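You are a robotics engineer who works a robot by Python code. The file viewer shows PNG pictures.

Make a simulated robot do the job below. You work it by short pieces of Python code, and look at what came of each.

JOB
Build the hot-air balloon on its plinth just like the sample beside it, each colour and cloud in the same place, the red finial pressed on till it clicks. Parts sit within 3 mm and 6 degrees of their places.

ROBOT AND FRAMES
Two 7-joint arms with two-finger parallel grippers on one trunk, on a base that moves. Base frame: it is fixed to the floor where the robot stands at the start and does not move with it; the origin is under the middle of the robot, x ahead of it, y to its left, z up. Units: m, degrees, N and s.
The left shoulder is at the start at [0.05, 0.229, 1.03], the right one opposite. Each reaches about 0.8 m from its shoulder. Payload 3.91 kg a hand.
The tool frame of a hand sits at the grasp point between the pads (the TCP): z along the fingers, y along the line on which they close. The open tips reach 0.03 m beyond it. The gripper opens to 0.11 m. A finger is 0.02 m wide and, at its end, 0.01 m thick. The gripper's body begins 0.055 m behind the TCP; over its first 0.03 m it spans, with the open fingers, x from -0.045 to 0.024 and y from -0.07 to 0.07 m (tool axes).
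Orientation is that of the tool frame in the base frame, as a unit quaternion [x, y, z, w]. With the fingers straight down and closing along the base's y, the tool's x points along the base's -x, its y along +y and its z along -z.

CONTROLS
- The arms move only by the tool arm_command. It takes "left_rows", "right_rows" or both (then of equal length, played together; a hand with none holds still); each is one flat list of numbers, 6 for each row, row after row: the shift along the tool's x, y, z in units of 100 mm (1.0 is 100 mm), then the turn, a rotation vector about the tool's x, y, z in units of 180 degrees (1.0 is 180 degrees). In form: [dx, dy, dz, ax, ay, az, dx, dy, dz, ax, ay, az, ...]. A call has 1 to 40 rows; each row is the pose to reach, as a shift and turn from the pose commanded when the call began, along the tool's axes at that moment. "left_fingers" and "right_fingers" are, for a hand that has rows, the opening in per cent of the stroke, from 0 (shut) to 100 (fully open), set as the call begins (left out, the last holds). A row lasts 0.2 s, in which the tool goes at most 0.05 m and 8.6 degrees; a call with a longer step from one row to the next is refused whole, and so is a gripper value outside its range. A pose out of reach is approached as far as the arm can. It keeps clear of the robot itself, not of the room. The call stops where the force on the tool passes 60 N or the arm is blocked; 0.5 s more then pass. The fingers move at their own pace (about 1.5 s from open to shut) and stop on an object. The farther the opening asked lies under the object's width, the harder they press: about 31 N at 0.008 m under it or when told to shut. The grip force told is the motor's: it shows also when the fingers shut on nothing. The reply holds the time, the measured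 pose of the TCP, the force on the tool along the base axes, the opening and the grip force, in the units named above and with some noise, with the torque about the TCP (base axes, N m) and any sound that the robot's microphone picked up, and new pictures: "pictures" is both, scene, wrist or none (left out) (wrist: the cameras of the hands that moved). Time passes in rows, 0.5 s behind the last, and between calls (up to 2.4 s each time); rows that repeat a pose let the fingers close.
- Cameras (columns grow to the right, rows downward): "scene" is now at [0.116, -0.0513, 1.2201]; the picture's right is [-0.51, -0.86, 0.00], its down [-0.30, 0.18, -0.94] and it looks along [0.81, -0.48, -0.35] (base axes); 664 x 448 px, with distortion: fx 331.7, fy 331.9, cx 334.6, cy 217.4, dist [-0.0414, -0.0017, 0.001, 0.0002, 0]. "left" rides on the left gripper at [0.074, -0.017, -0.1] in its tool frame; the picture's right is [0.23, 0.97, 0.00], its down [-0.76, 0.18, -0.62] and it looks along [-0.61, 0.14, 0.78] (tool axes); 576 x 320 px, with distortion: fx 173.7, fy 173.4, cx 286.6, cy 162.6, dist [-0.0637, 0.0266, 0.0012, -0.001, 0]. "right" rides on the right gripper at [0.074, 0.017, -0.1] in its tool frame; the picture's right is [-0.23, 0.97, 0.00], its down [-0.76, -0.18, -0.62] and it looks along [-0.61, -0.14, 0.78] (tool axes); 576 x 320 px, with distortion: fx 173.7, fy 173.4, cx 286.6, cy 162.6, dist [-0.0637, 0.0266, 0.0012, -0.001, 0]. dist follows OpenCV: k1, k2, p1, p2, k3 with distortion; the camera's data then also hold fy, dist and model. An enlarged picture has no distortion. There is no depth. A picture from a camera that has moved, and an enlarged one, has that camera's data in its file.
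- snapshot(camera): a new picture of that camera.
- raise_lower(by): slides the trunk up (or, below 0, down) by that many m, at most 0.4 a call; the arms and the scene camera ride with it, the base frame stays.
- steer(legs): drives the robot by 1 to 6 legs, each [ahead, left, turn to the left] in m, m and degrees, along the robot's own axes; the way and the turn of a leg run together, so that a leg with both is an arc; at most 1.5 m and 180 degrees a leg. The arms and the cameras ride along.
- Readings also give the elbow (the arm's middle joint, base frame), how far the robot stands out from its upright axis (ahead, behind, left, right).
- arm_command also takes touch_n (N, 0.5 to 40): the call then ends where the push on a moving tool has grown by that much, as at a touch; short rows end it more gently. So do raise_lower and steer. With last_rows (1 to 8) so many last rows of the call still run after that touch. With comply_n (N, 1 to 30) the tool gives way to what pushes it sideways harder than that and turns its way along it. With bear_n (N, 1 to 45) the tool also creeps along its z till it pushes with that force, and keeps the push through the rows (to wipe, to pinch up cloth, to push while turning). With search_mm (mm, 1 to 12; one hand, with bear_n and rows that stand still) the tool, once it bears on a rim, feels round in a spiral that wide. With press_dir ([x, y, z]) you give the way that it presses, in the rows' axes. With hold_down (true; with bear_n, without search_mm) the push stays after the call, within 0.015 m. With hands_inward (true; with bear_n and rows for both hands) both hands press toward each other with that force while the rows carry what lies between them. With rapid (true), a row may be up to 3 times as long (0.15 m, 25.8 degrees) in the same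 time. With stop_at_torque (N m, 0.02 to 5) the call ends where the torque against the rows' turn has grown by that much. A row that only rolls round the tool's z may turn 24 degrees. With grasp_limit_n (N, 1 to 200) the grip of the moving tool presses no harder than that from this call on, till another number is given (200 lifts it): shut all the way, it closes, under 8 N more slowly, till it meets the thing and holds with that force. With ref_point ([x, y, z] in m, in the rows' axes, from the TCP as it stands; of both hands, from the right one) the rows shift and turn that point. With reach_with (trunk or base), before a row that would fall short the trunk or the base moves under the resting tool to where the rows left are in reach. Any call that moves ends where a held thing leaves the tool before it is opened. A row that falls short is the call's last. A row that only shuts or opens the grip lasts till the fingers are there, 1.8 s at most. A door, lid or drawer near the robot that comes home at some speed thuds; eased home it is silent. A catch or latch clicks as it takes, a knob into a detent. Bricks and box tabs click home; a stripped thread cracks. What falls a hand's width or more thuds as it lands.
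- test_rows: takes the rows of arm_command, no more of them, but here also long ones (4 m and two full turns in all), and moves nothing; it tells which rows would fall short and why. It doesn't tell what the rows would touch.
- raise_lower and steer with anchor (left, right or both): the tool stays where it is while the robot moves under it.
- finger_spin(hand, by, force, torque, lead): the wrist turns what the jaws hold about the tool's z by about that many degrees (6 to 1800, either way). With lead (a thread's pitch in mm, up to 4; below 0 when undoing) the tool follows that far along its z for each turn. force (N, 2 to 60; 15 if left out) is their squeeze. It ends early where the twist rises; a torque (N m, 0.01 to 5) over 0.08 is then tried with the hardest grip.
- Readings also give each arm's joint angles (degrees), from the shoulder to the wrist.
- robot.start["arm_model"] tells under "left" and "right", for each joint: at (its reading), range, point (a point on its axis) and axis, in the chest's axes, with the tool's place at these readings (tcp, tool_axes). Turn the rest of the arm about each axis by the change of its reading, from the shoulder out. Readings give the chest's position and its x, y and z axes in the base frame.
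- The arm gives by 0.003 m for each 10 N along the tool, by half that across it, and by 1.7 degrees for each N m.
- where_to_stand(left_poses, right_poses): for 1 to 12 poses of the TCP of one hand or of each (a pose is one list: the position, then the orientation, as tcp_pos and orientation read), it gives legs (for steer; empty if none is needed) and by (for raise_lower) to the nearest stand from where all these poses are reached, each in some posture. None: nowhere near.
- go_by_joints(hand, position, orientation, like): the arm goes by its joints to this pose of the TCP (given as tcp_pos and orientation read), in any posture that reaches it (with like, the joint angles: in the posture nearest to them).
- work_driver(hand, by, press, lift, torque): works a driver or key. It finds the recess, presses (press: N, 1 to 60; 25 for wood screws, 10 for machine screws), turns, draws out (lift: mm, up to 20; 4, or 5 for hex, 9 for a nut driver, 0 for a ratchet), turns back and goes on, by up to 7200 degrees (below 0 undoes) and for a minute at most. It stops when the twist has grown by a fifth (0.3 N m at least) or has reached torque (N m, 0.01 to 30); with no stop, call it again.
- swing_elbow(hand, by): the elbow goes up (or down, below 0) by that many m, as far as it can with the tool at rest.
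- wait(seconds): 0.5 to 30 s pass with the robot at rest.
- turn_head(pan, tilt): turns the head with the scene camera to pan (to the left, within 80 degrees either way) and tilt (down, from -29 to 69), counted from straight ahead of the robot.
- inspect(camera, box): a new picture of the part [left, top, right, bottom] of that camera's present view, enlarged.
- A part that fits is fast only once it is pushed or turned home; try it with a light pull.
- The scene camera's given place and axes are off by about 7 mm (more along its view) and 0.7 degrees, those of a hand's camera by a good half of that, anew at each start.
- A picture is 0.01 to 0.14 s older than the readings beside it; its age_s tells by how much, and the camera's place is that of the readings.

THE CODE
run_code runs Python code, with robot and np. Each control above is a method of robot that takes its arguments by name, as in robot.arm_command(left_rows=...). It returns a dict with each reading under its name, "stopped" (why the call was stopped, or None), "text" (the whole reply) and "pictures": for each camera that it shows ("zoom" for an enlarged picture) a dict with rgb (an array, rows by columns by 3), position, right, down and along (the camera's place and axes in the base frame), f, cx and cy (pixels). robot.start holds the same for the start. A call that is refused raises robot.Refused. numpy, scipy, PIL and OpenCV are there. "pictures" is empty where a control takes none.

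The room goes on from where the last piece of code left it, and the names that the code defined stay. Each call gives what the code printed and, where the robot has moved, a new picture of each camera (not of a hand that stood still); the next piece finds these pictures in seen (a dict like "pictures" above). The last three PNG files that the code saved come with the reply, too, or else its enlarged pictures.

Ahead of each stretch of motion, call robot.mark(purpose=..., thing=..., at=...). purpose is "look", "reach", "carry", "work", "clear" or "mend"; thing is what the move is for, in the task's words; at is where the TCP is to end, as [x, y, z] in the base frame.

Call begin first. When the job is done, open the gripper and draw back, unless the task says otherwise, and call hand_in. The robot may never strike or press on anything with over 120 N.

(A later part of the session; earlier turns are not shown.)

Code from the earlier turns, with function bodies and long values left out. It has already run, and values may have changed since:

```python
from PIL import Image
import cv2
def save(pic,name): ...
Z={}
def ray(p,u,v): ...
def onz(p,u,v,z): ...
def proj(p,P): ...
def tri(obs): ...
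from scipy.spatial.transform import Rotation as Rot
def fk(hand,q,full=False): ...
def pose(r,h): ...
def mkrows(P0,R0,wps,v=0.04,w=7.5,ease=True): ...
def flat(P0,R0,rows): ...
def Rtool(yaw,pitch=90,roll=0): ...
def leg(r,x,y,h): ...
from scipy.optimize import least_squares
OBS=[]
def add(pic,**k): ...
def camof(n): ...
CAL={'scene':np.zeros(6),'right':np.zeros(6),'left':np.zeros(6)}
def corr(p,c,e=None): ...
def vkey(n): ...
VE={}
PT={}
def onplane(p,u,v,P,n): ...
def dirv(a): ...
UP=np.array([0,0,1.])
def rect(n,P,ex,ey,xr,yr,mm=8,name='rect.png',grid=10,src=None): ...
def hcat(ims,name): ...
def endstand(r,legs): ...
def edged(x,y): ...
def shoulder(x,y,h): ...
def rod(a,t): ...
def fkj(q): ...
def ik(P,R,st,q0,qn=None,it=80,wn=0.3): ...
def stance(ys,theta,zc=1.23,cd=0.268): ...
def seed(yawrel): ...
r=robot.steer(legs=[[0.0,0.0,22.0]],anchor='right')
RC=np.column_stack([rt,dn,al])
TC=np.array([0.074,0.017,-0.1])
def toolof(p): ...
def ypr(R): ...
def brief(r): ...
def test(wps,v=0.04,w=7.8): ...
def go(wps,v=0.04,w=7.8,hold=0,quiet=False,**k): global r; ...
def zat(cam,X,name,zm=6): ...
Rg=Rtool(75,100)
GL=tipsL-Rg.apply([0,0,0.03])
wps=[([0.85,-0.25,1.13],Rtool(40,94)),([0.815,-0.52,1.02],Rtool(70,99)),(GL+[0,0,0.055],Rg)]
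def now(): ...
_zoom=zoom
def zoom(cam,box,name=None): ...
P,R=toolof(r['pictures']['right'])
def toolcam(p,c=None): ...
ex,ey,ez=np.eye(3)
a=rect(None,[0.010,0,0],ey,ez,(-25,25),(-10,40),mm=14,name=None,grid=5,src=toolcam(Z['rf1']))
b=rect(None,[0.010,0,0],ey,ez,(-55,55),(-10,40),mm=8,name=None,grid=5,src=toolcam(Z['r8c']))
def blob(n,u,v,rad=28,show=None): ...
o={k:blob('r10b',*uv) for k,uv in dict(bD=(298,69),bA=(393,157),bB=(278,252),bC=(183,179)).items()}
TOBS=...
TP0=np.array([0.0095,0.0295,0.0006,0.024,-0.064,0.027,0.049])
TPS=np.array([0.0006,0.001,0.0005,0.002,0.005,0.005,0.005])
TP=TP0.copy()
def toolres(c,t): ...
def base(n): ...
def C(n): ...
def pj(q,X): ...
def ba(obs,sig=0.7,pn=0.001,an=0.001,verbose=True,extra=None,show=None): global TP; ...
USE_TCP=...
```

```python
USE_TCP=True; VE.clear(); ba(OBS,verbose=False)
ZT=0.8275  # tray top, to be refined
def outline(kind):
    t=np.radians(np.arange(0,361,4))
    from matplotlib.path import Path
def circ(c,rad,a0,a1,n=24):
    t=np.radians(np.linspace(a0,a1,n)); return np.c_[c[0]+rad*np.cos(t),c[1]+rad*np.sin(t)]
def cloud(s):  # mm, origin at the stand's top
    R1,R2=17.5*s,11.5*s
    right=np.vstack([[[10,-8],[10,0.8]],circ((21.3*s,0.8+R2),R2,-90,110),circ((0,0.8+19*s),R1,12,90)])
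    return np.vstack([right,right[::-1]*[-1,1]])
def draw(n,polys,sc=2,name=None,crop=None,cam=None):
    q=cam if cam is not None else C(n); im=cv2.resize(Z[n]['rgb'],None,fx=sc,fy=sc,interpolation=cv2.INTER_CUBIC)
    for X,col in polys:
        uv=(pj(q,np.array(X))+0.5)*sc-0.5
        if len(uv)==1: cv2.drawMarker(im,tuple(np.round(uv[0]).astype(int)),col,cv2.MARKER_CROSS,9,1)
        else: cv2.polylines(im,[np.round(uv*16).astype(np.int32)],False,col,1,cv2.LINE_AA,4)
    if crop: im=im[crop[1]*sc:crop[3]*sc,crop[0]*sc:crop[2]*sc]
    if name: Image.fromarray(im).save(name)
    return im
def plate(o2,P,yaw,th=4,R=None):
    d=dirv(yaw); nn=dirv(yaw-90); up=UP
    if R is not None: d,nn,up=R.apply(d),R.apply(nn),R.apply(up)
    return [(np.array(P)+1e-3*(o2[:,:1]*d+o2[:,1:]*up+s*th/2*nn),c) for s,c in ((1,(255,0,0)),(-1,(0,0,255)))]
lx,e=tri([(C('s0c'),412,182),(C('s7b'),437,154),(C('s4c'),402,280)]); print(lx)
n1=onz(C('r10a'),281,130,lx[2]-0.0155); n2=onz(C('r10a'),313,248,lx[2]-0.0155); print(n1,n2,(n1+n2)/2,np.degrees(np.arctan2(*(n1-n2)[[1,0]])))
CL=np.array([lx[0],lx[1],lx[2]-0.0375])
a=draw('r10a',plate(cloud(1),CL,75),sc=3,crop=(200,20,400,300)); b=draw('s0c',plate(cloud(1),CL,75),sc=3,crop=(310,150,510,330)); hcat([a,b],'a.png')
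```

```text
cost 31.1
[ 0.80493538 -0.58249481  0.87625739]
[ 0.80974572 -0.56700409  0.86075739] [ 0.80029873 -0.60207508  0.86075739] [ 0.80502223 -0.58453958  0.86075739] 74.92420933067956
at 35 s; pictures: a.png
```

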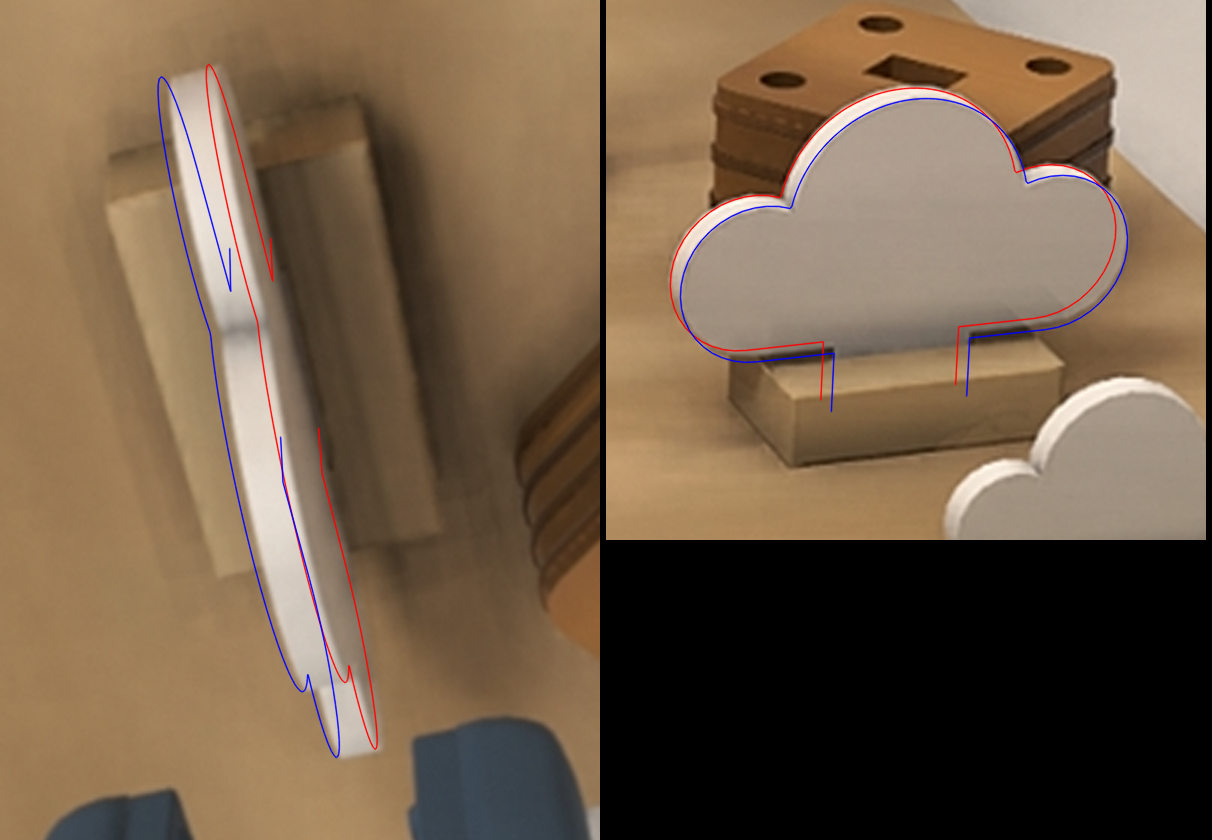

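```python
CL=CL+0.0007*dirv(-15); print(CL)
GL=CL+[0,0,0.013]-0.004*dirv(75)-Rg.apply([0,0,0.03])
robot.mark(purpose="reach", thing="large cloud", at=[float(x) for x in GL])
go([(GL,Rg)],v=0.02,pictures='none')
print('err',(np.array(r['right_tcp_pos'])-GL)*1000)
p=zat('right',CL+[0,0,0.015]+0.005*dirv(75),'r11a',3)
draw('r11a',plate(cloud(1),CL,75),sc=2,name='a.png')
p=zat('right',PT['bas'],'r11b',4)
draw('r11b',[([PT[k]],(0,255,0)) for k in ('bA','bB','bC','bD','bas')],sc=1,name='b.png')
```

```text
[ 0.80561153 -0.58267598  0.83875739]
t 36.3 tcp [ 0.8052 -0.5819  0.882 ] ypr [ 75.08 100.21   0.11] F [0.5, -0.1, 0.3] M [-0.02, -0.01, 0.02] w 0.0158 gf 0.2 
   q [98.3, 123.6, -129.7, 46.8, -80.3, 59.4, -109.5] elbow [0.6178, -0.365, 1.1943] chest [0.3732, 0.0833, 1.2322] stop None
err [-0.72455294 -0.39225003  0.69837548]
at 36 s; pictures: scene, right, a.png, b.png
```

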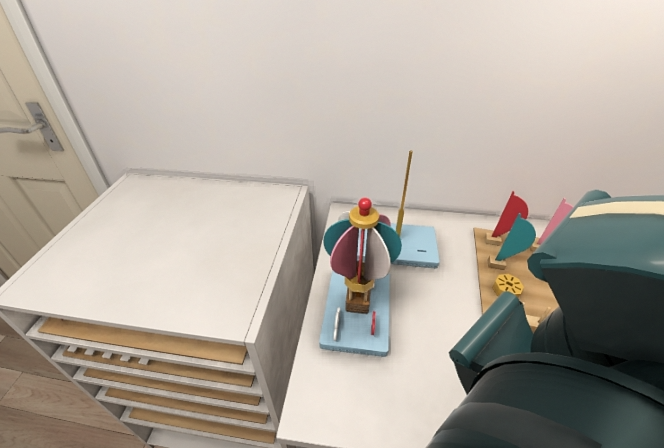

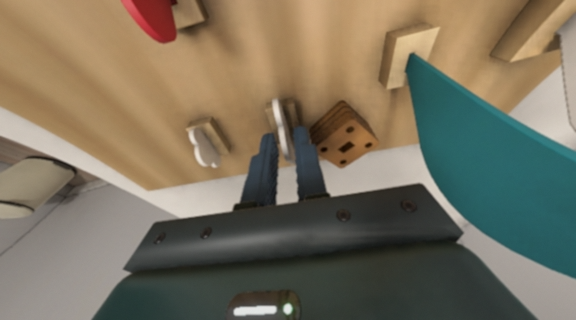

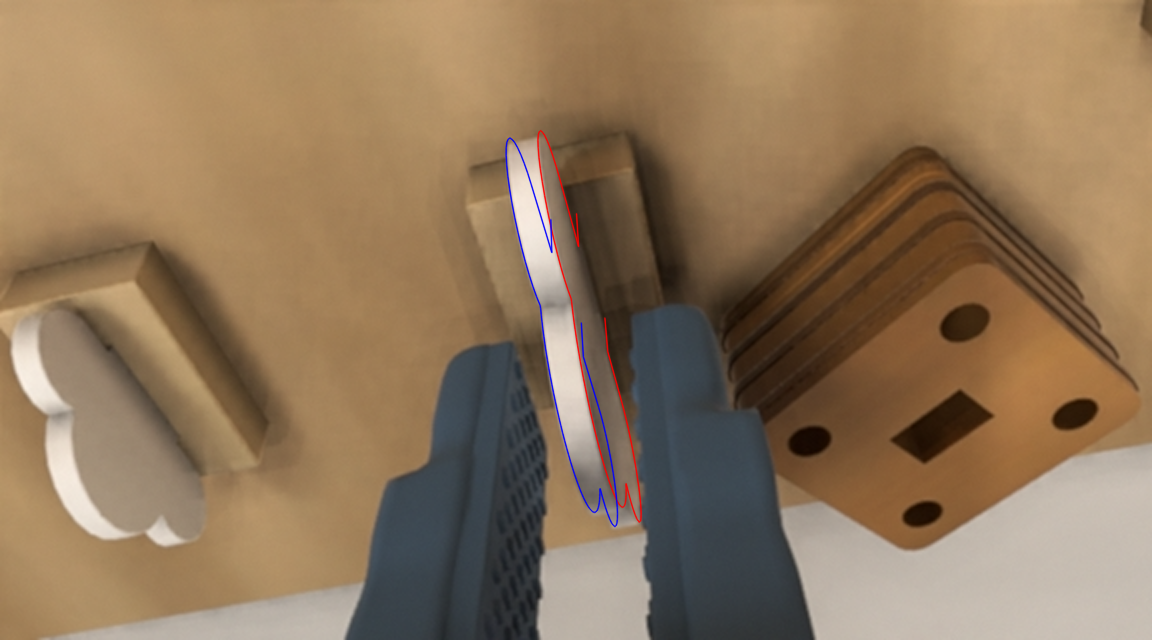

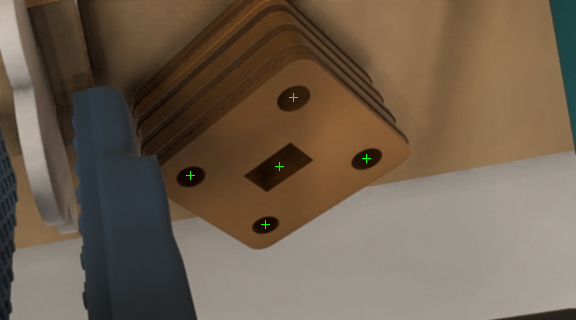

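```python
o={k:blob('r11b',*pj(C('r11b'),PT[k])[0],rad=22) for k in ('bA','bB','bC','bD')}; add('r11b',**o)
go([(GL,Rg)],right_fingers=0,hold=2,pictures='none')
print('err',(np.array(r['right_tcp_pos'])-GL)*1000)
p=zat('right',CL+[0,0,0.008]+0.008*dirv(75),'r12a',6)
draw('r12a',plate(cloud(1),CL,75),sc=2,name='a.png')
Image.fromarray(cv2.resize(Z['r12a']['rgb'],None,fx=2,fy=2,interpolation=cv2.INTER_CUBIC)).save('b.png')
```

```text
t 37.4 tcp [ 0.8057 -0.5815  0.8809] ypr [75.2  99.96 -0.43] F [0.2, -0.2, 2.9] M [0.0, -0.02, 0.03] w 0.0028 gf 31.1 
   q [99.3, 122.9, -130.4, 45.2, -79.9, 60.3, -110.5] elbow [0.6218, -0.361, 1.1939] chest [0.3729, 0.0834, 1.2322] stop None
err [-0.22455294  0.00774997 -0.40162452]
at 37 s; pictures: scene, right, a.png, b.png
```

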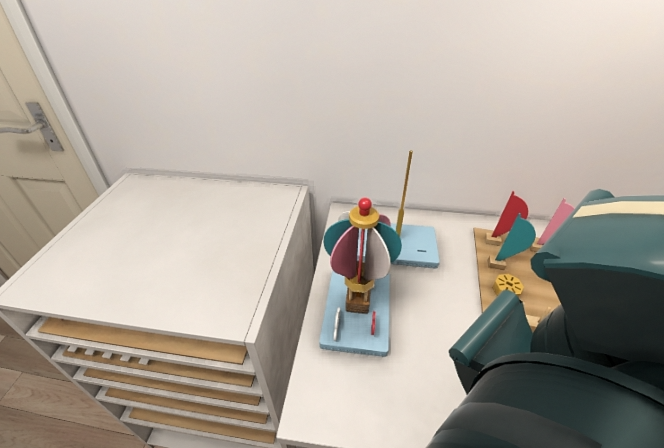

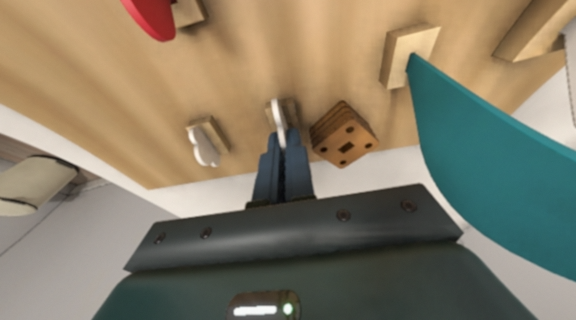

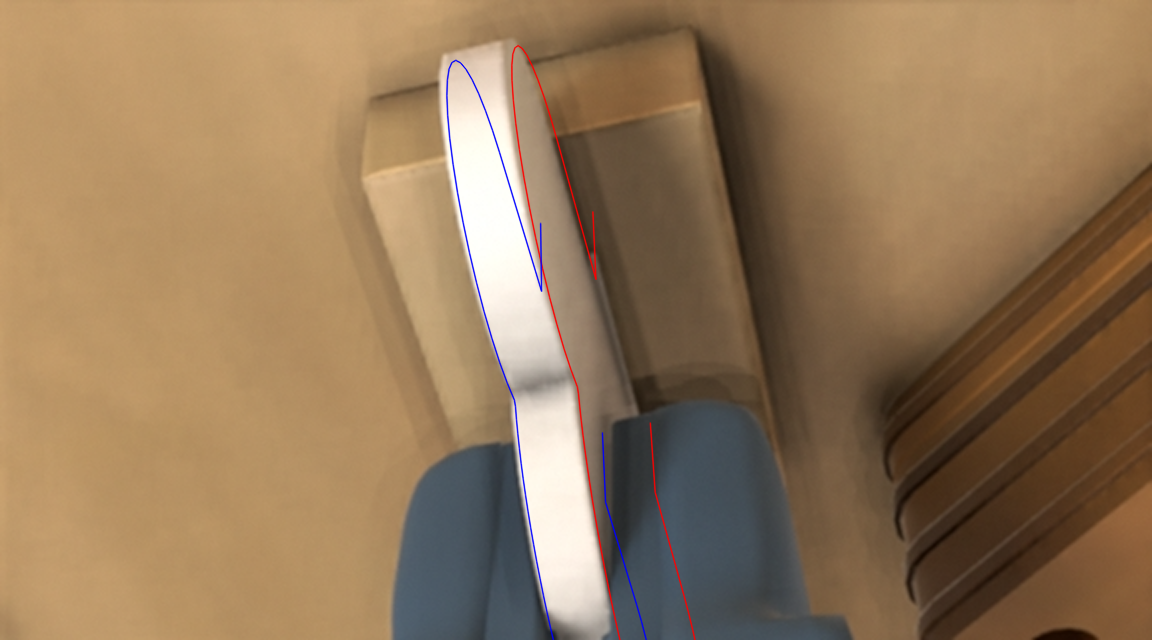

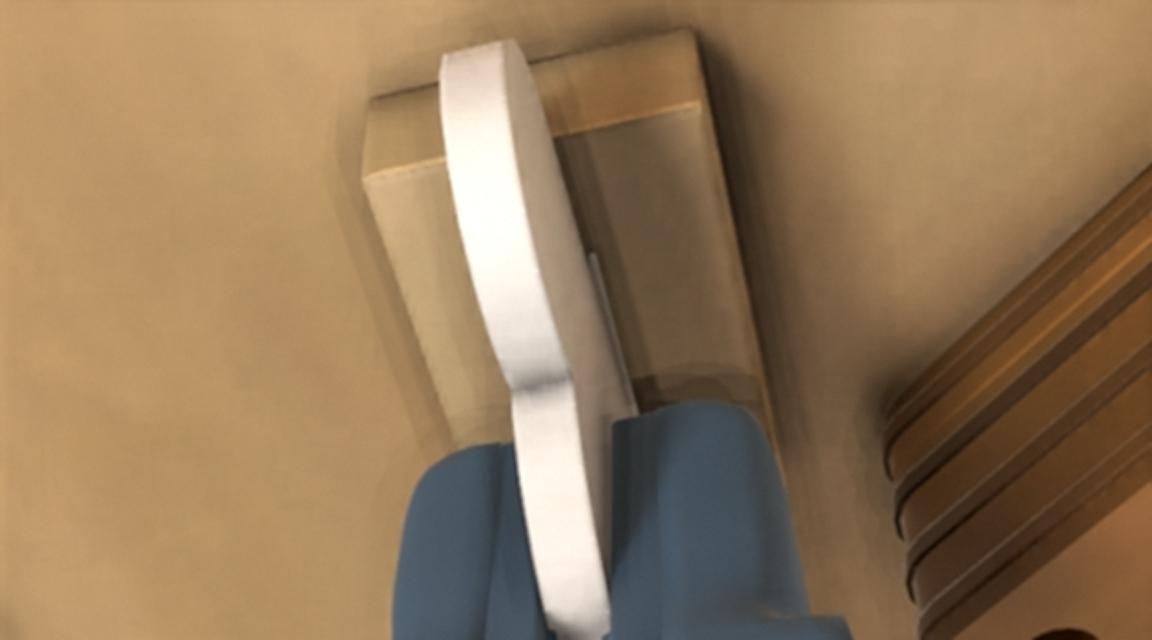

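```python
Pg,Rgm=now(); CLt=Rgm.inv().apply(CL-Pg); print('tab (stand-top level) in tool',CLt*1000)
zp=PT['mfoot'][2]; sBL=onz(C('s0b'),193.5,334,zp); sFL=onz(C('s0b'),182,383,zp); sR=onz(C('s0b'),415,346,zp); print(sBL,sFL,sR,PT['mfoot'],PT['mtop'])
a,b=onz(C('s8a'),441-18,395-3,zp),None
PY=-9.3
Rp=Rtool(PY+90,100)
TL_=sBL-Rp.apply(CLt); print(TL_)
wps=[(Pg+[0,0,0.03],Rg),(Pg+[0,0.02,0.12],Rg),([0.86,-0.45,1.10],Rg),([1.03,-0.14,1.16],Rp),([1.09,-0.02,1.155],Rp),(TL_+[0,0.003,0.21],Rp),(TL_+[0,0,0.09],Rp)]
test(wps+[(TL_,Rp)])
```

```text
tab (stand-top level) in tool [ 6.02829966  0.4998784  41.72289428]
[ 1.10531126e+00 -3.29795799e-04  8.39894777e-01] [1.03752127 0.00645331 0.83989478] [ 1.02588459 -0.10605449  0.83989478] [ 1.05871114 -0.05213637  0.83989478] [ 1.05919301 -0.0523294   1.0799829 ]
[1.10502939e+00 1.04217695e-03 8.82030610e-01]
28 right hand would fall short: row 25, 26, 27, 28 (row 25: joint 1, 2 at its end (1 is at the shoulder); short by 0.008 m and 0.0 degrees; another posture of the arm reaches the last pose; with reach_with the robot looks for a place from which the rows are in reach)
at 37 s; pictures: scene
```

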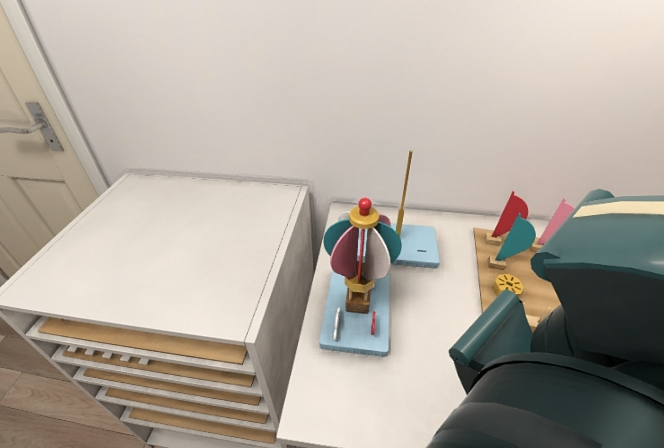

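```python
for zc in (1.06,1.08):
  for rad in (0.50,0.55):
    sh=np.array([0.56,-0.059]); arc=[([*(sh+rad*dirv(a)[:2]),zc],Rg) for a in (-52,-38,-24)]
    w2=[(Pg+[0,0,0.03],Rg),(Pg+[0,0.02,0.12],Rg)]+arc+[([1.09,-0.15,1.14],Rp),([1.10,-0.02,1.155],Rp),(TL_+[0,0.003,0.21],Rp),(TL_+[0,0,0.09],Rp)]
    print(zc,rad,end=' '); test(w2+[(TL_,Rp)])
```

```text
1.06 0.5 29 every row is in reach
1.06 0.55 29 every row is in reach
1.08 0.5 29 every row is in reach
1.08 0.55 29 every row is in reach
at 37 s; pictures: scene
```

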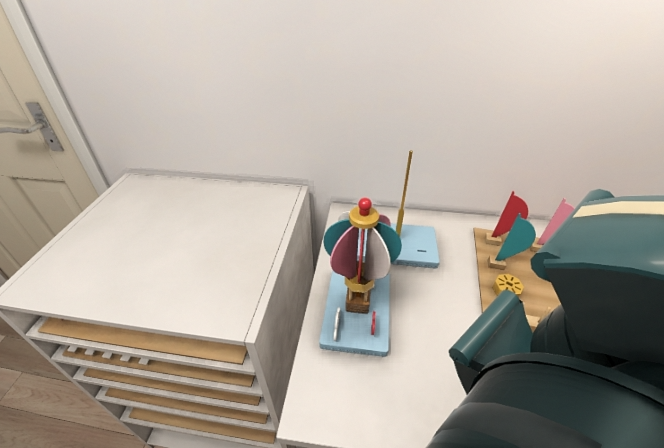

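```python
arc=[([*(sh+0.52*dirv(a)[:2]),1.07],Rg) for a in (-52,-38,-24)]
w2=[(Pg+[0,0,0.03],Rg),(Pg+[0,0.02,0.125],Rg)]+arc+[([1.09,-0.15,1.145],Rp),([1.10,-0.02,1.16],Rp),(TL_+[0,0.003,0.22],Rp),(TL_+[0,0,0.09],Rp)]
assert test(w2+[(TL_,Rp)])
robot.mark(purpose="carry", thing="large cloud", at=[float(x) for x in TL_+[0,0,-0.008]])
go(w2,pictures='both')
print('err',(np.array(r['right_tcp_pos'])-w2[-1][0])*1000)
p=zat('right',(sBL+sFL)/2,'r13a',3)
p=zat('right',sBL,'r13b',6)
p=zat('scene',[1.07,-0.03,1.04],'s13a',3)
```

```text
29 every row is in reach
t 43.2 tcp [ 1.1048e+00 -1.0000e-04  9.7190e-01] ypr [ 80.89 100.08   0.15] F [0.3, -0.2, -0.2] M [0.05, -0.03, -0.02] w 0.0029 gf 31.1 
   q [74.4, 57.0, -76.0, 54.3, -104.4, 92.9, -43.7] elbow [0.8581, -0.1318, 1.1868] chest [0.3725, 0.0824, 1.2291] stop None
err [-0.22938914 -1.14217695 -0.13060994]
at 43 s; pictures: scene, right, 137_zoom.png, 139_zoom.png, 141_zoom.png
```

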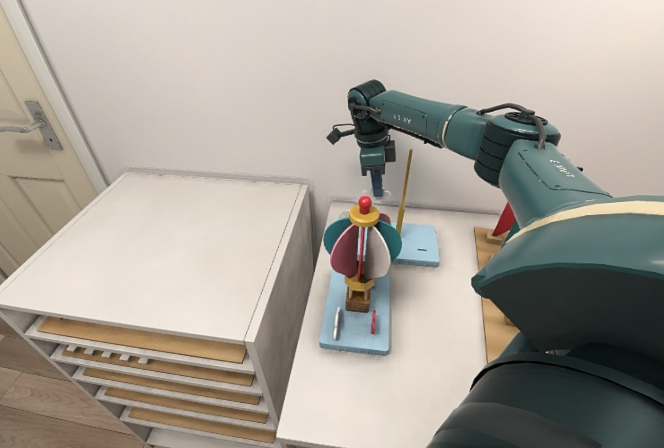

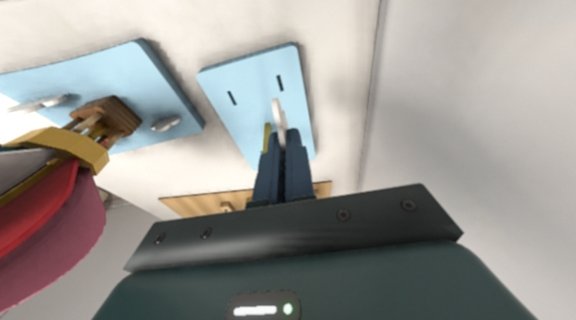

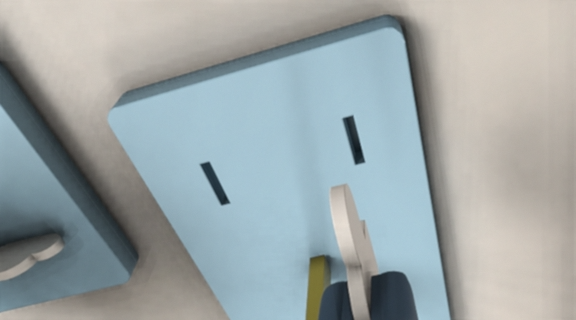

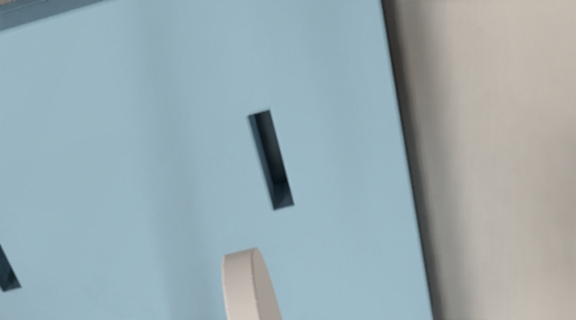

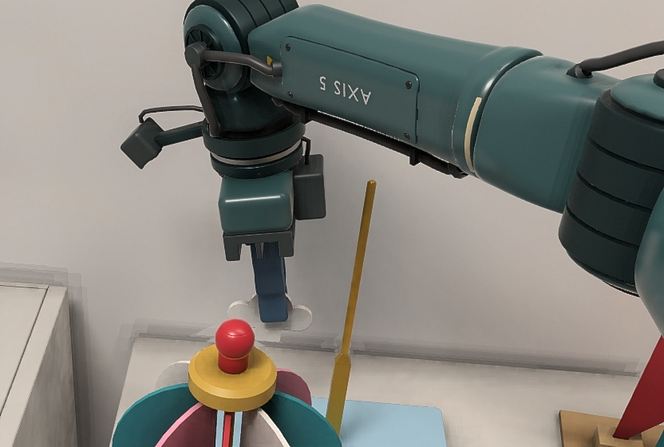

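```python
from scipy.ndimage import map_coordinates, gaussian_filter1d
def samp(q,X,ch=None):
    uv=pj(q,X.reshape(-1,3)); im=q['rgb'].astype(float); g=im.mean(2) if ch is None else im@np.array(ch,float)
    return map_coordinates(g,[uv[:,1],uv[:,0]],order=3,mode='nearest').reshape(X.shape[:-1])
def edge(q,A,B,nrm,rng=1.2,sign=-1,n=15,ch=None):
    """offset (mm) along nrm of the steepest step near segment A-B; sign -1: darker along nrm"""
    s=np.arange(-rng,rng+1e-6,0.03); t=np.linspace(0,1,n)
    X=(np.array(A)[None,None]*(1-t)[:,None,None]+np.array(B)[None,None]*t[:,None,None])+s[None,:,None]*1e-3*np.array(nrm)
    g=gaussian_filter1d(samp(q,X,ch).mean(0),3,order=1)*sign; i=np.argmax(g); return s[i],g[i]/0.03
def slotfit(q,P,yaw,L,W,rng=1.5,it=3):
    P=np.array(P,float)
    for k in range(it):
        d,m=dirv(yaw),dirv(yaw+90); l,w=L/2000,W/2000; o={}
        for s in (1,-1):
            o['e',s]=edge(q,P+s*l*d-0.6*w*m,P+s*l*d+0.6*w*m,s*d,rng,1)[0]
            for h in (1,-1): o['s',s,h]=edge(q,P+s*w*m+h*0.1*l*d,P+s*w*m+h*0.85*l*d,s*m,rng,1)[0]
        c1,c2=(o['s',1,1]-o['s',-1,1])/2,(o['s',1,-1]-o['s',-1,-1])/2
        P=P+d*(o['e',1]-o['e',-1])/2000+m*(c1+c2)/2000; yaw+=np.degrees((c1-c2)/(0.95*l*1000)); L+=o['e',1]+o['e',-1]; W+=(o['s',1,1]+o['s',-1,1]+o['s',1,-1]+o['s',-1,-1])/2; rng=0.6
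    return P,yaw,L,W
p=zat('right',sFL,'r13c',6); p=zat('right',Rp.apply(CLt)+r['right_tcp_pos']+0.008*dirv(80),'r13d',6); p=zat('right',PT['mfoot']+[0.003,0,0.01],'r13e',6)
for n,g,nm in (('r13b',onz(C('r13b'),271,159,zp),'slotBL'),('r13c',onz(C('r13a'),215,183,zp),'slotFL')):
    P,yw,L,W=slotfit(C(n),g,PY+90,20.6,4.6); print(nm,P.round(4),round(yw,2),round(L,2),round(W,2)); add(n,**{nm:pj(C(n),P)[0]})
c=[onz(C('r13a'),u,v,zp) for u,v in [(118,108),(390,29),(407,50),(450,319),(110,123),(232,319)]]
print([np.degrees(np.arctan2(*(c[i]-c[j])[[1,0]])).round(2) for i,j in ((1,0),(2,3),(4,5))])
ba(OBS,verbose=False,show=['slotBL','slotFL','slotR','mfoot','mtop'])
Image.fromarray(cv2.resize(Z['r13d']['rgb'],None,fx=2,fy=2,interpolation=cv2.INTER_CUBIC)).save('b.png')
robot.mark(purpose="carry", thing="large cloud", at=[float(x) for x in TL_+[0,0,-0.008]])
r=robot.swing_elbow(hand='right',by=0.08); brief(r)
```

```text
slotBL [1.1032e+00 1.0000e-04 8.3990e-01] 81.49 20.66 4.65
slotFL [1.0374 0.0071 0.8399] 81.49 20.72 4.59
[np.float64(-8.83), np.float64(81.15), np.float64(81.64)]
cost 31.8
mfoot [ 1.0582 -0.052   0.84  ] [1.7 0.9 2.2] [0.3 0.1 0.1 0.3 1.1 0.7]
mtop [ 1.0593 -0.0522  1.0798] [4.1 0.9 2.6] [0.9 0.  0.5]
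slotBL [ 1.1035e+00 -1.0000e-04  8.4040e-01] [1.  0.9 1.9] [0.2 0.1 0.1]
slotFL [1.0376 0.0067 0.8399] [1.2 0.9 1.8] [0.2 0.2 0.5 0. ]
slotR [ 1.0251 -0.1057  0.8401] [1.1 0.8 2. ] [0.4 0.3 0.7 0.1 0.6 0.4 0.4]
t 45.4 tcp [1.1051e+00 1.0000e-03 9.7210e-01] ypr [ 80.89 100.08   0.15] F [0.1, 0.6, 0.5] M [-0.03, 0.01, 0.03] w 0.0029 gf 30.8 
   q [87.0, 57.0, -101.1, 54.1, -90.3, 85.3, -42.8] elbow [0.8615, -0.1276, 1.2216] chest [0.3728, 0.0823, 1.2312] stop None
at 45 s; pictures: scene, b.png
```

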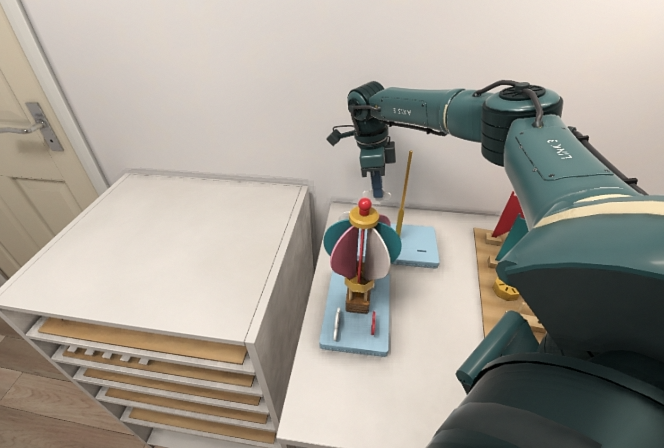

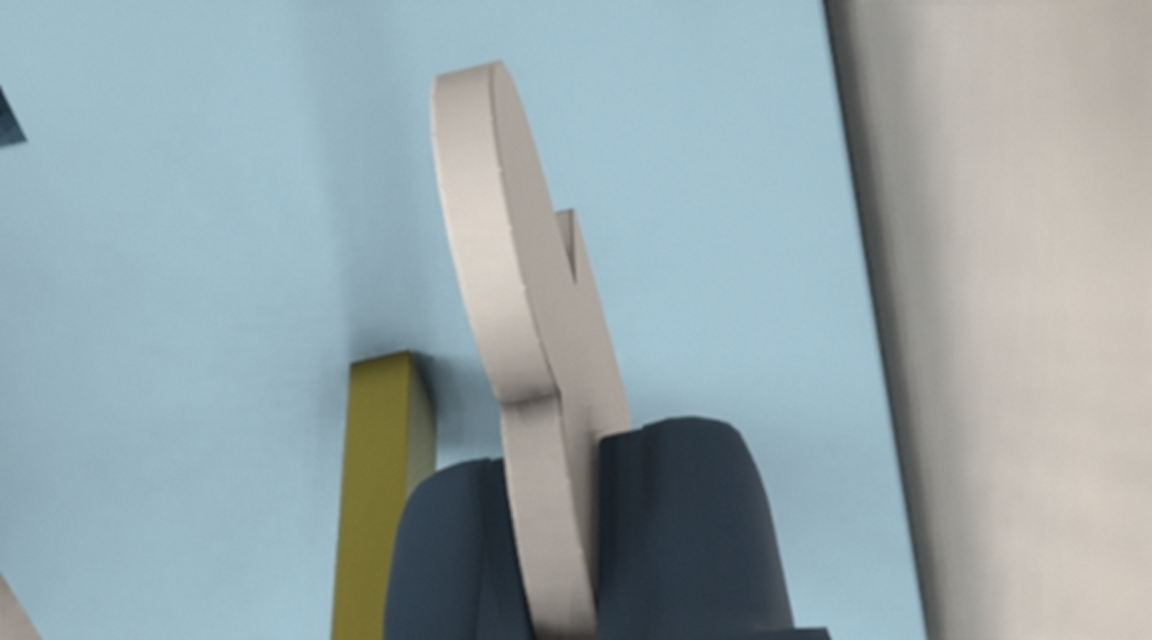

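```python
def h2(u,v,sc=2): return ((u+0.5)/sc-0.5,(v+0.5)/sc-0.5)
add('r12a',stLf=h2(364,178),stLb=h2(699,102)); add('r11a',stLf=h2(468,205),stLb=h2(634,168)); add('r10a',stLf=(235.3,88.7),stLb=(322.3,66.7))
add('s0c',stLf=(310+(792-606)/3-0.33,150+399/3-0.33)); add('s7b',stLf=(373,253))
ba(OBS,verbose=False,show=['stLf','stLb','bA','slotBL'])
zs=(PT['stLf'][2]+PT['stLb'][2])/2; print(np.linalg.norm(PT['stLf']-PT['stLb']))
def toolC(n):
    """tool pose that goes with the corrected camera of picture n"""
    q=C(n); t=toolcam(Z[n]); Rq=np.array([q['right'],q['down'],q['along']]).T; Rt=np.array([t['right'],t['down'],t['along']]).T
    R=Rot.from_matrix(Rq@Rt.T); return q['position']-R.apply(t['position']),R
Pq,Rq=toolC('r12a'); E=onz(C('r12a'),*h2(592,254),zs); Et=Rq.inv().apply(E-Pq); print('end at stand top, tool mm',Et*1000)
upt=Rq.inv().apply(UP); alt=Rq.inv().apply(dirv(75)); upt[1]=0; alt[1]=0
tc=toolcam(Z['r13d'])
J=onplane(tc,*h2(576,284),Et,alt); K=onplane(tc,*h2(573,209),Et,alt); print('junction',J*1000,(J-Et)@upt*1000,'corner',K*1000,(K-Et)@upt*1000)
PY=-8.7
```

```text
cost 56.5
bA [ 0.8658 -0.6244  0.8574] [0.7 1.2 1.5] [0.1 0.3 0.3 0.3 0.2]
slotBL [ 1.1033e+00 -2.0000e-04  8.3980e-01] [1.  0.9 1.9] [0.1 0.2 0. ]
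stLb [ 0.8222 -0.5672  0.8371] [0.7 1.2 2.2] [0.3 0.4 0.5]
stLf [ 0.7993 -0.5608  0.8374] [0.7 0.9 1.4] [0.2 0.2 0.7 0.8 8.7]
0.023799107324055355
end at stand top, tool mm [16.34867234  2.37038852 42.19804929]
junction [16.13061558  2.05120528 40.93602934] 1.2806917978250512 corner [17.85000994  2.12421869 50.88715418] -8.817662009571356
at 45 s; pictures: none, as the robot has not moved
```

```python
OBS[:]=[o for o in OBS if not (o[0]=='s7b' and o[1]=='stLf')]
ba(OBS,verbose=False,show=['stLf','slotBL'])
tipT=K-0.010*alt; tipT[1]=0.0001
Rp=Rtool(PY+90,100)
SL=PT['slotBL']; T=SL+[0,0,0.004]-Rp.apply(tipT); print(T)
go([(T,Rp)],v=0.02,touch_n=4,pictures='both')
print('err',(np.array(r['right_tcp_pos'])-T)*1000)
def rectpoly(P,yaw,L,W,R=None):
    d,m=dirv(yaw)*L/2000,dirv(yaw+90)*W/2000; return np.array([P+d+m,P+d-m,P-d-m,P-d+m,P+d+m])
p=zat('right',SL+0.004*dirv(81),'r14a',6)
draw('r14a',[(rectpoly(SL,PY+90,20.6,4.6),(255,0,0))],sc=3,name='a.png',crop=(150,20,430,300))
Image.fromarray(cv2.resize(Z['r14a']['rgb'][20:300,150:430],None,fx=3,fy=3,interpolation=cv2.INTER_CUBIC)).save('b.png')
p=zat('right',PT['slotFL'],'r14b',6)
p=zat('scene',[1.07,-0.03,1.06],'s14a',4); save(p,'c.png')
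```

```text
cost 33.2
slotBL [ 1.1034e+00 -1.0000e-04  8.4010e-01] [1.  0.9 1.9] [0.2 0.1 0. ]
stLf [ 0.7991 -0.5609  0.8372] [0.7 0.9 1.4] [0.2 0.3 0.3 0.2]
[1.10348973 0.00112722 0.89727784]
t 48.9 tcp [1.103e+00 4.000e-04 8.961e-01] ypr [81.14 99.92  0.12] F [-0.2, 0.0, -0.2] M [-0.02, -0.01, 0.0] w 0.0029 gf 31.2 
   q [77.5, 52.7, -100.8, 47.2, -88.8, 76.6, -44.8] elbow [0.8623, -0.1082, 1.185] chest [0.3728, 0.0823, 1.2312] stop None
err [-0.48973207 -0.72722224 -1.17784371]
at 49 s; pictures: scene, right, a.png, b.png, c.png
```

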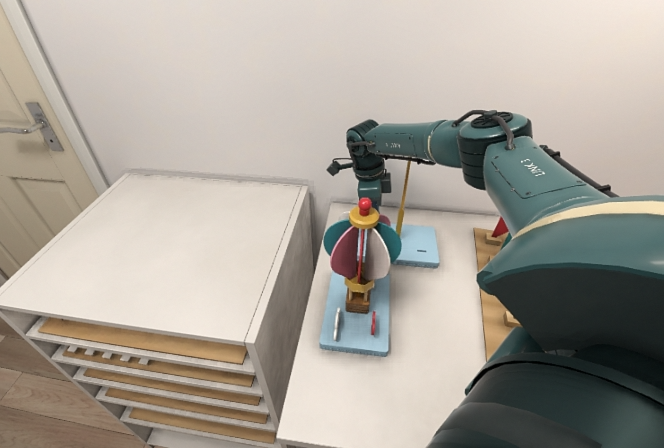

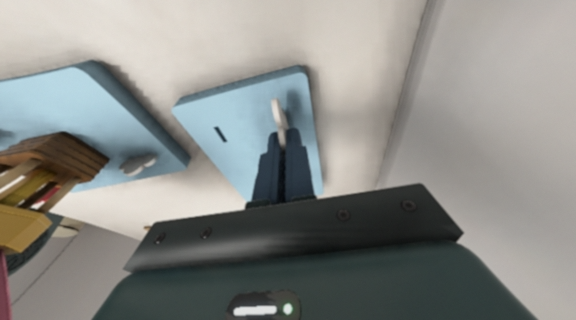

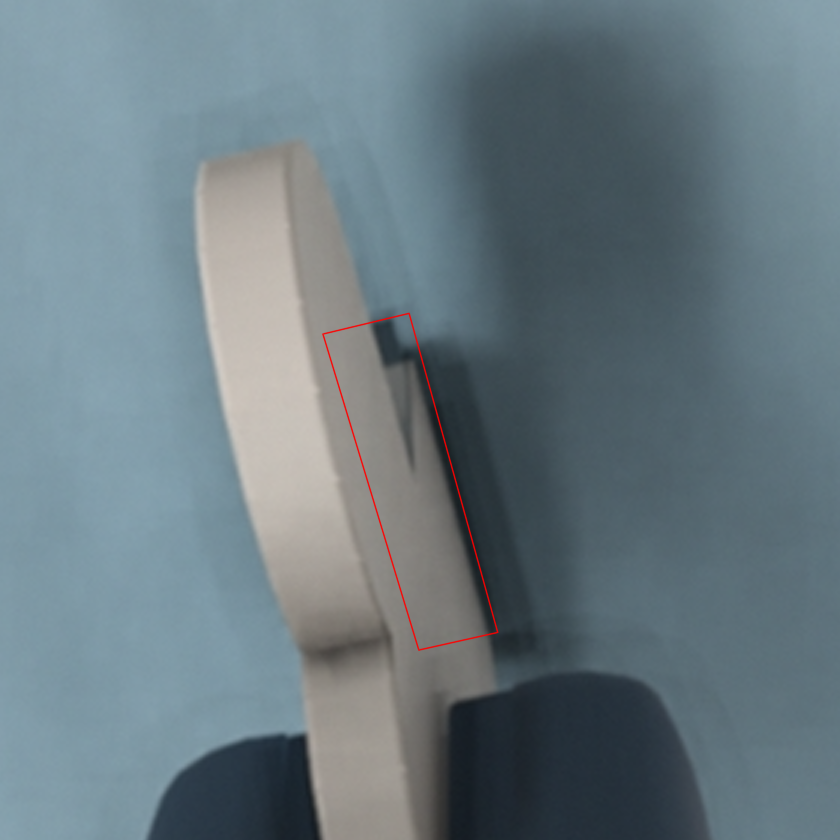

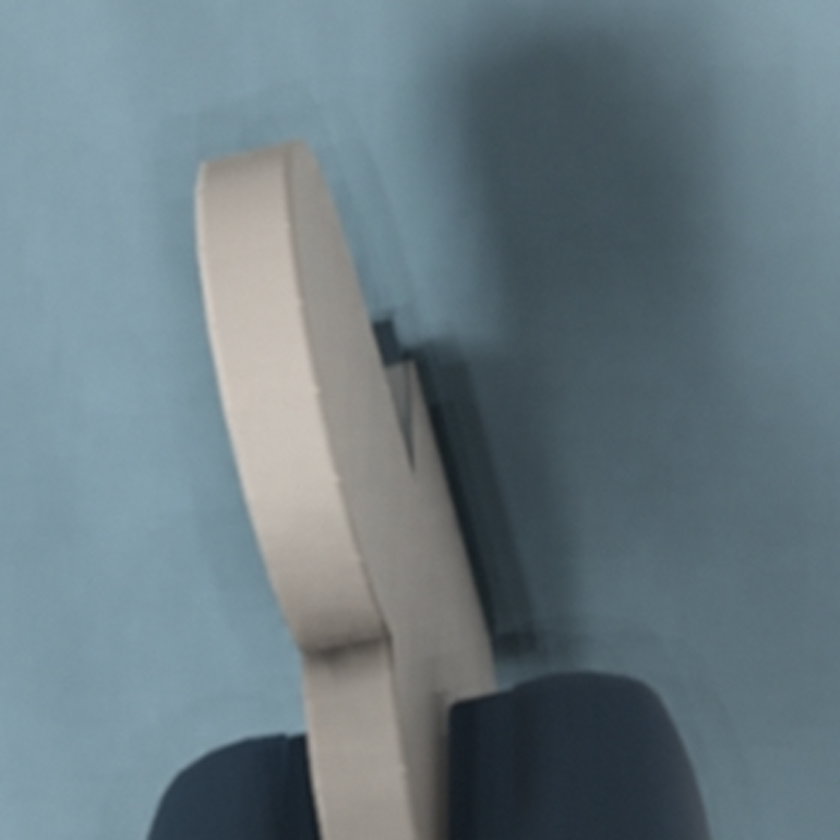

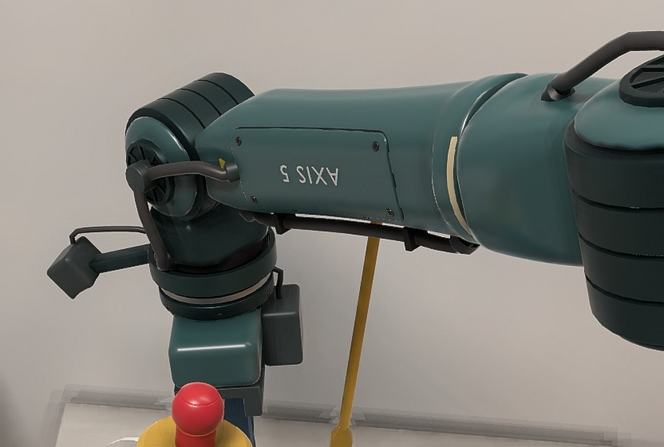

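```python
for USE_TCP in (True,False):
    for n,g in (('r13c',PT['slotFL']),('r14b',PT['slotFL']),('r13b',PT['slotBL'])):
        q=corr(base(n),CAL['right']); P,yw,L,W=slotfit(q,g,PY+90,20.6,4.6,rng=2); print(USE_TCP,n,(P*1000).round(2),round(yw,2),round(L,2),round(W,2))
USE_TCP=True
for n in ('r10a','r11a','r12a','r13c','r14b'): print(n,((toolof(Z[n])[0]-Z[n]['tcp'])*1000).round(2),ypr(toolof(Z[n])[1]).round(2),ypr(Rot.from_quat(Z[n]['quat'])).round(2))
```

```text
True r13c [1037.23    6.96  839.63] 81.56 20.71 4.58
True r14b [1036.74    6.96  839.63] 81.56 20.56 4.61
True r13b [1.10322e+03 1.10000e-01 8.40100e+02] 81.39 20.62 4.64
False r13c [1035.88    7.91  839.63] 81.48 20.8 4.62
False r14b [1035.82    7.23  839.63] 79.37 20.86 3.42
False r13b [1.10219e+03 1.02000e+00 8.40100e+02] 81.48 20.74 4.65
r10a [-0.4   0.29  1.43] [ 75.   100.06   0.14] [7.5080e+01 1.0005e+02 9.0000e-02]
r11a [-0.83 -1.45  0.23] [ 75.03 100.07   0.16] [ 75.08 100.21   0.11]
r12a [-1.05 -2.12  1.76] [75.   99.8  -0.38] [75.2  99.96 -0.43]
r13c [-0.85  1.35  1.09] [80.83 99.94  0.27] [ 80.89 100.08   0.15]
r14b [-0.16  1.49  1.99] [80.89 99.88  0.33] [81.14 99.92  0.12]
at 49 s; pictures: none, as the robot has not moved
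```

```python
def c3(u,v,crop,sc=3): return (crop[0]+(u+0.5)/sc-0.5,crop[1]+(v+0.5)/sc-0.5)
Pq,Rq=toolC('r14a'); zp=0.8399
sc_=onz(C('r14a'),*c3(391,318,(150,20)),zp)
K2=onplane(toolcam(Z['r14a']),*c3(415,360,(150,20)),K,upt); print(K2*1000,K*1000)
Kw=Pq+Rq.apply(K2); d,m=dirv(PY+90),dirv(PY)
off=np.array([(sc_-Kw)@d-0.0003,(sc_-Kw)@m-0.0003,(sc_-Kw)[2]]); print('along, across, z (mm)',off*1000)
P0,R0=now(); print(ypr(R0))
```

```text
[17.81418042  2.38408388 50.89334496] [17.85000994  2.12421869 50.88715418]
along, across, z (mm) [ 0.57569422 -1.24952112 -3.0190102 ]
[80.8906753  99.88209394  0.32796672]
at 49 s; pictures: none, as the robot has not moved
```

```python
def shift(dP,R=None,tip=(0,0,0)):
    P0,R0=now(); R=R0 if R is None else R
    return (P0+R0.apply(tip)+np.array(dP)-R.apply(tip),R)
tg=shift(off[0]*d+(off[1]+0.0001)*m+[0,0,-0.0017],Rp,tipT)
go([tg],hold=1,touch_n=4,pictures='none')
print('err',(np.array(r['right_tcp_pos'])-tg[0])*1000,ypr(now()[1]))
p=zat('right',SL+0.004*dirv(81),'r15a',6)
Image.fromarray(cv2.resize(Z['r15a']['rgb'][60:260,190:390],None,fx=4,fy=4,interpolation=cv2.INTER_CUBIC)).save('b.png')
```

```text
t 49.5 tcp [1.1019 0.0018 0.8943] ypr [ 81.43 100.03  -0.31] F [1.6, 0.3, 1.1] M [-0.03, -0.08, -0.02] w 0.0029 gf 30.6 
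   q [77.2, 52.4, -100.7, 46.6, -88.5, 76.7, -45.3] elbow [0.8608, -0.1039, 1.1861] chest [0.3729, 0.0823, 1.2312] stop None
err [-0.35972347  0.59635914 -0.09896519] [ 81.27158365 100.06286589  -0.31718436]
at 49 s; pictures: scene, b.png
```

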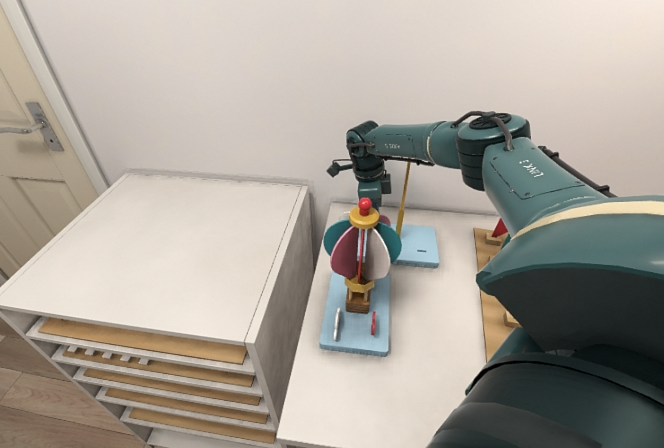

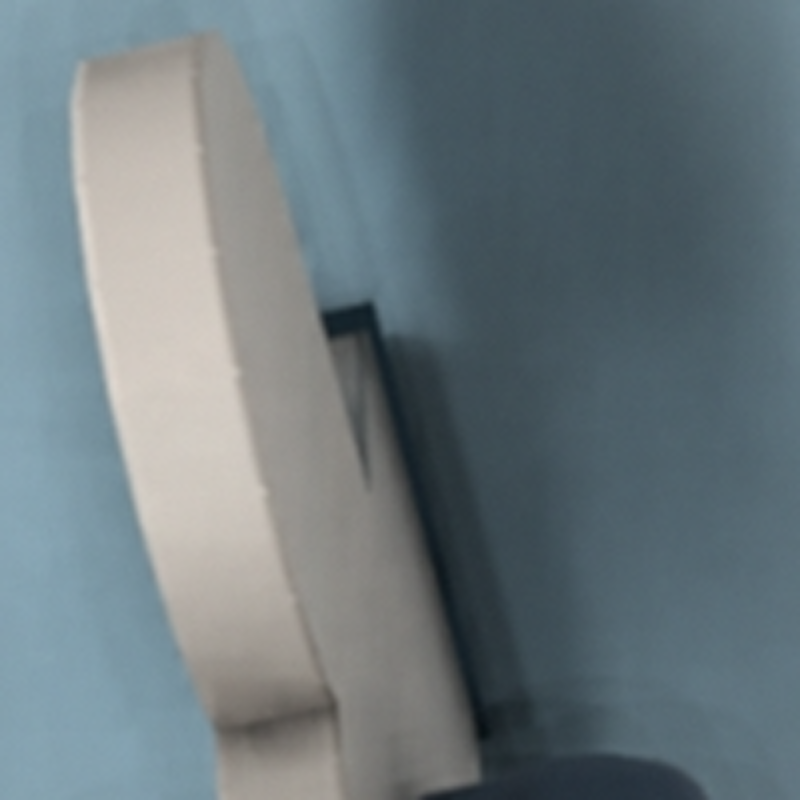

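```python
P0,R0=now()
go([(P0+[0,0,-0.0125],R0)],v=0.003,touch_n=3,pictures='none')
print('moved',(np.array(r['right_tcp_pos'])-P0)*1000)
p=zat('right',SL+0.004*dirv(81),'r16a',6)
```

```text
t 50.7 tcp [1.1019 0.0017 0.892 ] ypr [ 81.43 100.03  -0.31] F [0.0, -0.1, 0.2] M [0.0, -0.03, -0.01] w 0.0027 gf 30.9 
   q [76.9, 52.1, -100.7, 46.2, -88.4, 76.5, -45.5] elbow [0.8615, -0.107, 1.1819] chest [0.3728, 0.0823, 1.2312] stop stopped in row 3 (right hand): the force on the tool changed by as much as was asked; the commanded pose now lies on the row's line, as far along as the tool got
   > stopped in row 3 (right hand): the force on the tool changed by as much as was asked; the commanded pose now lies on the row's line, as far along as the tool got
moved [ 0.  -0.1 -2.3]
at 51 s; pictures: scene, 172_zoom.png
```

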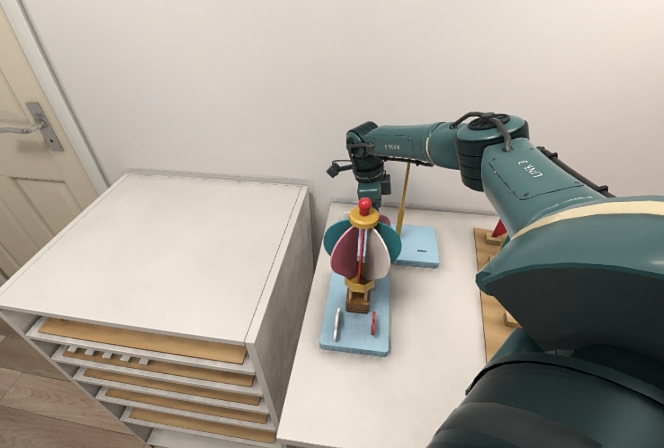

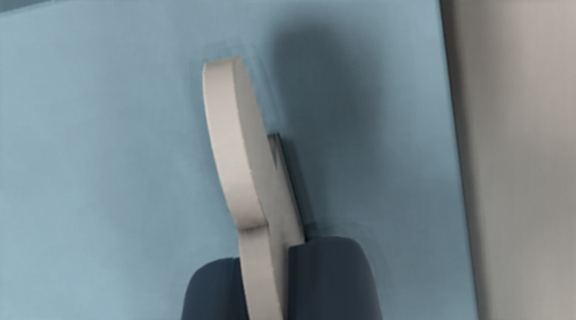

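```python
a=cv2.resize(Z['r15a']['rgb'][120:255,255:325],None,fx=7,fy=7,interpolation=cv2.INTER_CUBIC); b=cv2.resize(Z['r16a']['rgb'][120:255,249:319],None,fx=7,fy=7,interpolation=cv2.INTER_CUBIC)
g=lambda im: np.clip((im/255.)**0.6*255*1.1,0,255).astype(np.uint8)
hcat([g(a),g(b)],'b.png'); print(Z['r15a']['cx'],Z['r16a']['cx'],Z['r15a']['cy'],Z['r16a']['cy'])
```

```text
296.9 291.3 453.6 441.5
at 51 s; pictures: b.png
```

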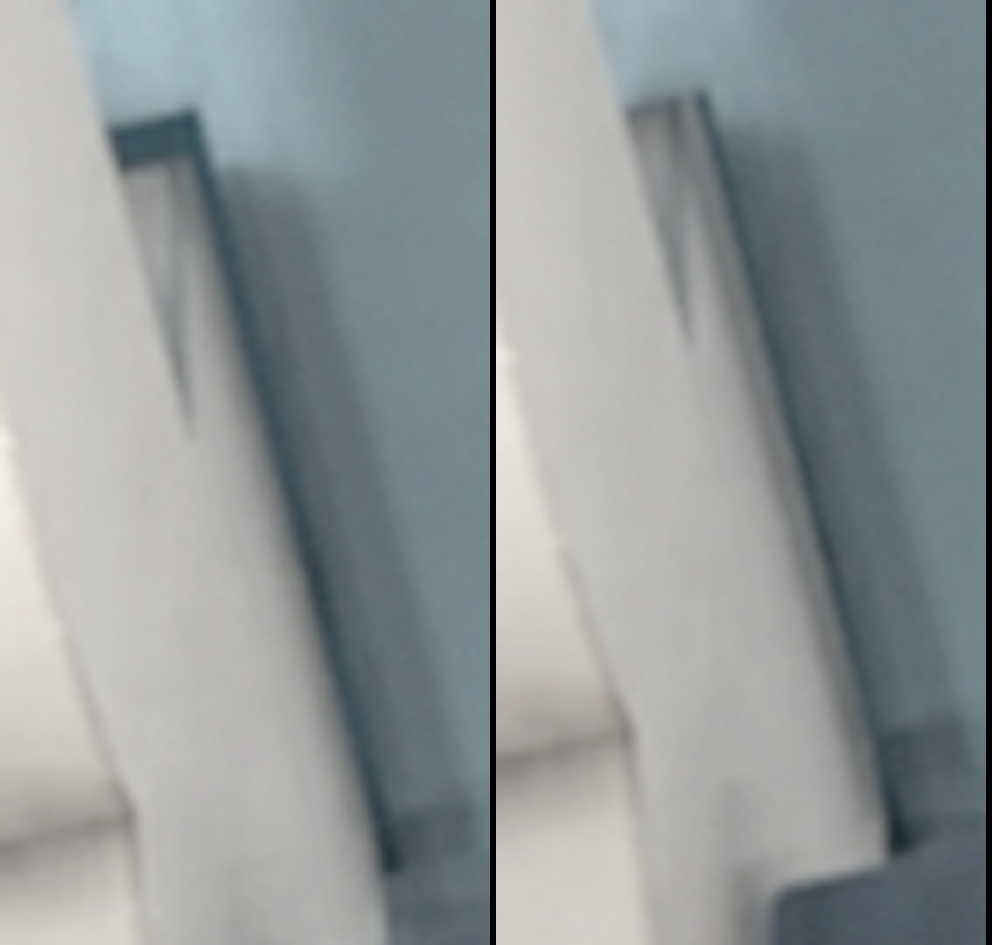

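```python
P0,R0=now()
go([(P0+[0,0,-0.0115],R0)],v=0.003,touch_n=6,pictures='none')
print('moved',(np.array(r['right_tcp_pos'])-P0)*1000)
p=zat('right',SL+0.004*dirv(81),'r17a',6)
```

```text
t 52.1 tcp [1.1018 0.0015 0.8831] ypr [ 81.44 100.02  -0.15] F [1.6, 0.7, 5.2] M [0.0, -0.09, 0.0] w 0.0027 gf 30.5 
   q [75.7, 51.5, -100.6, 45.2, -88.3, 75.2, -45.7] elbow [0.8632, -0.1038, 1.1757] chest [0.3728, 0.0816, 1.2329] stop None
moved [-0.1 -0.2 -8.9]
at 52 s; pictures: scene, right, 178_zoom.png
```

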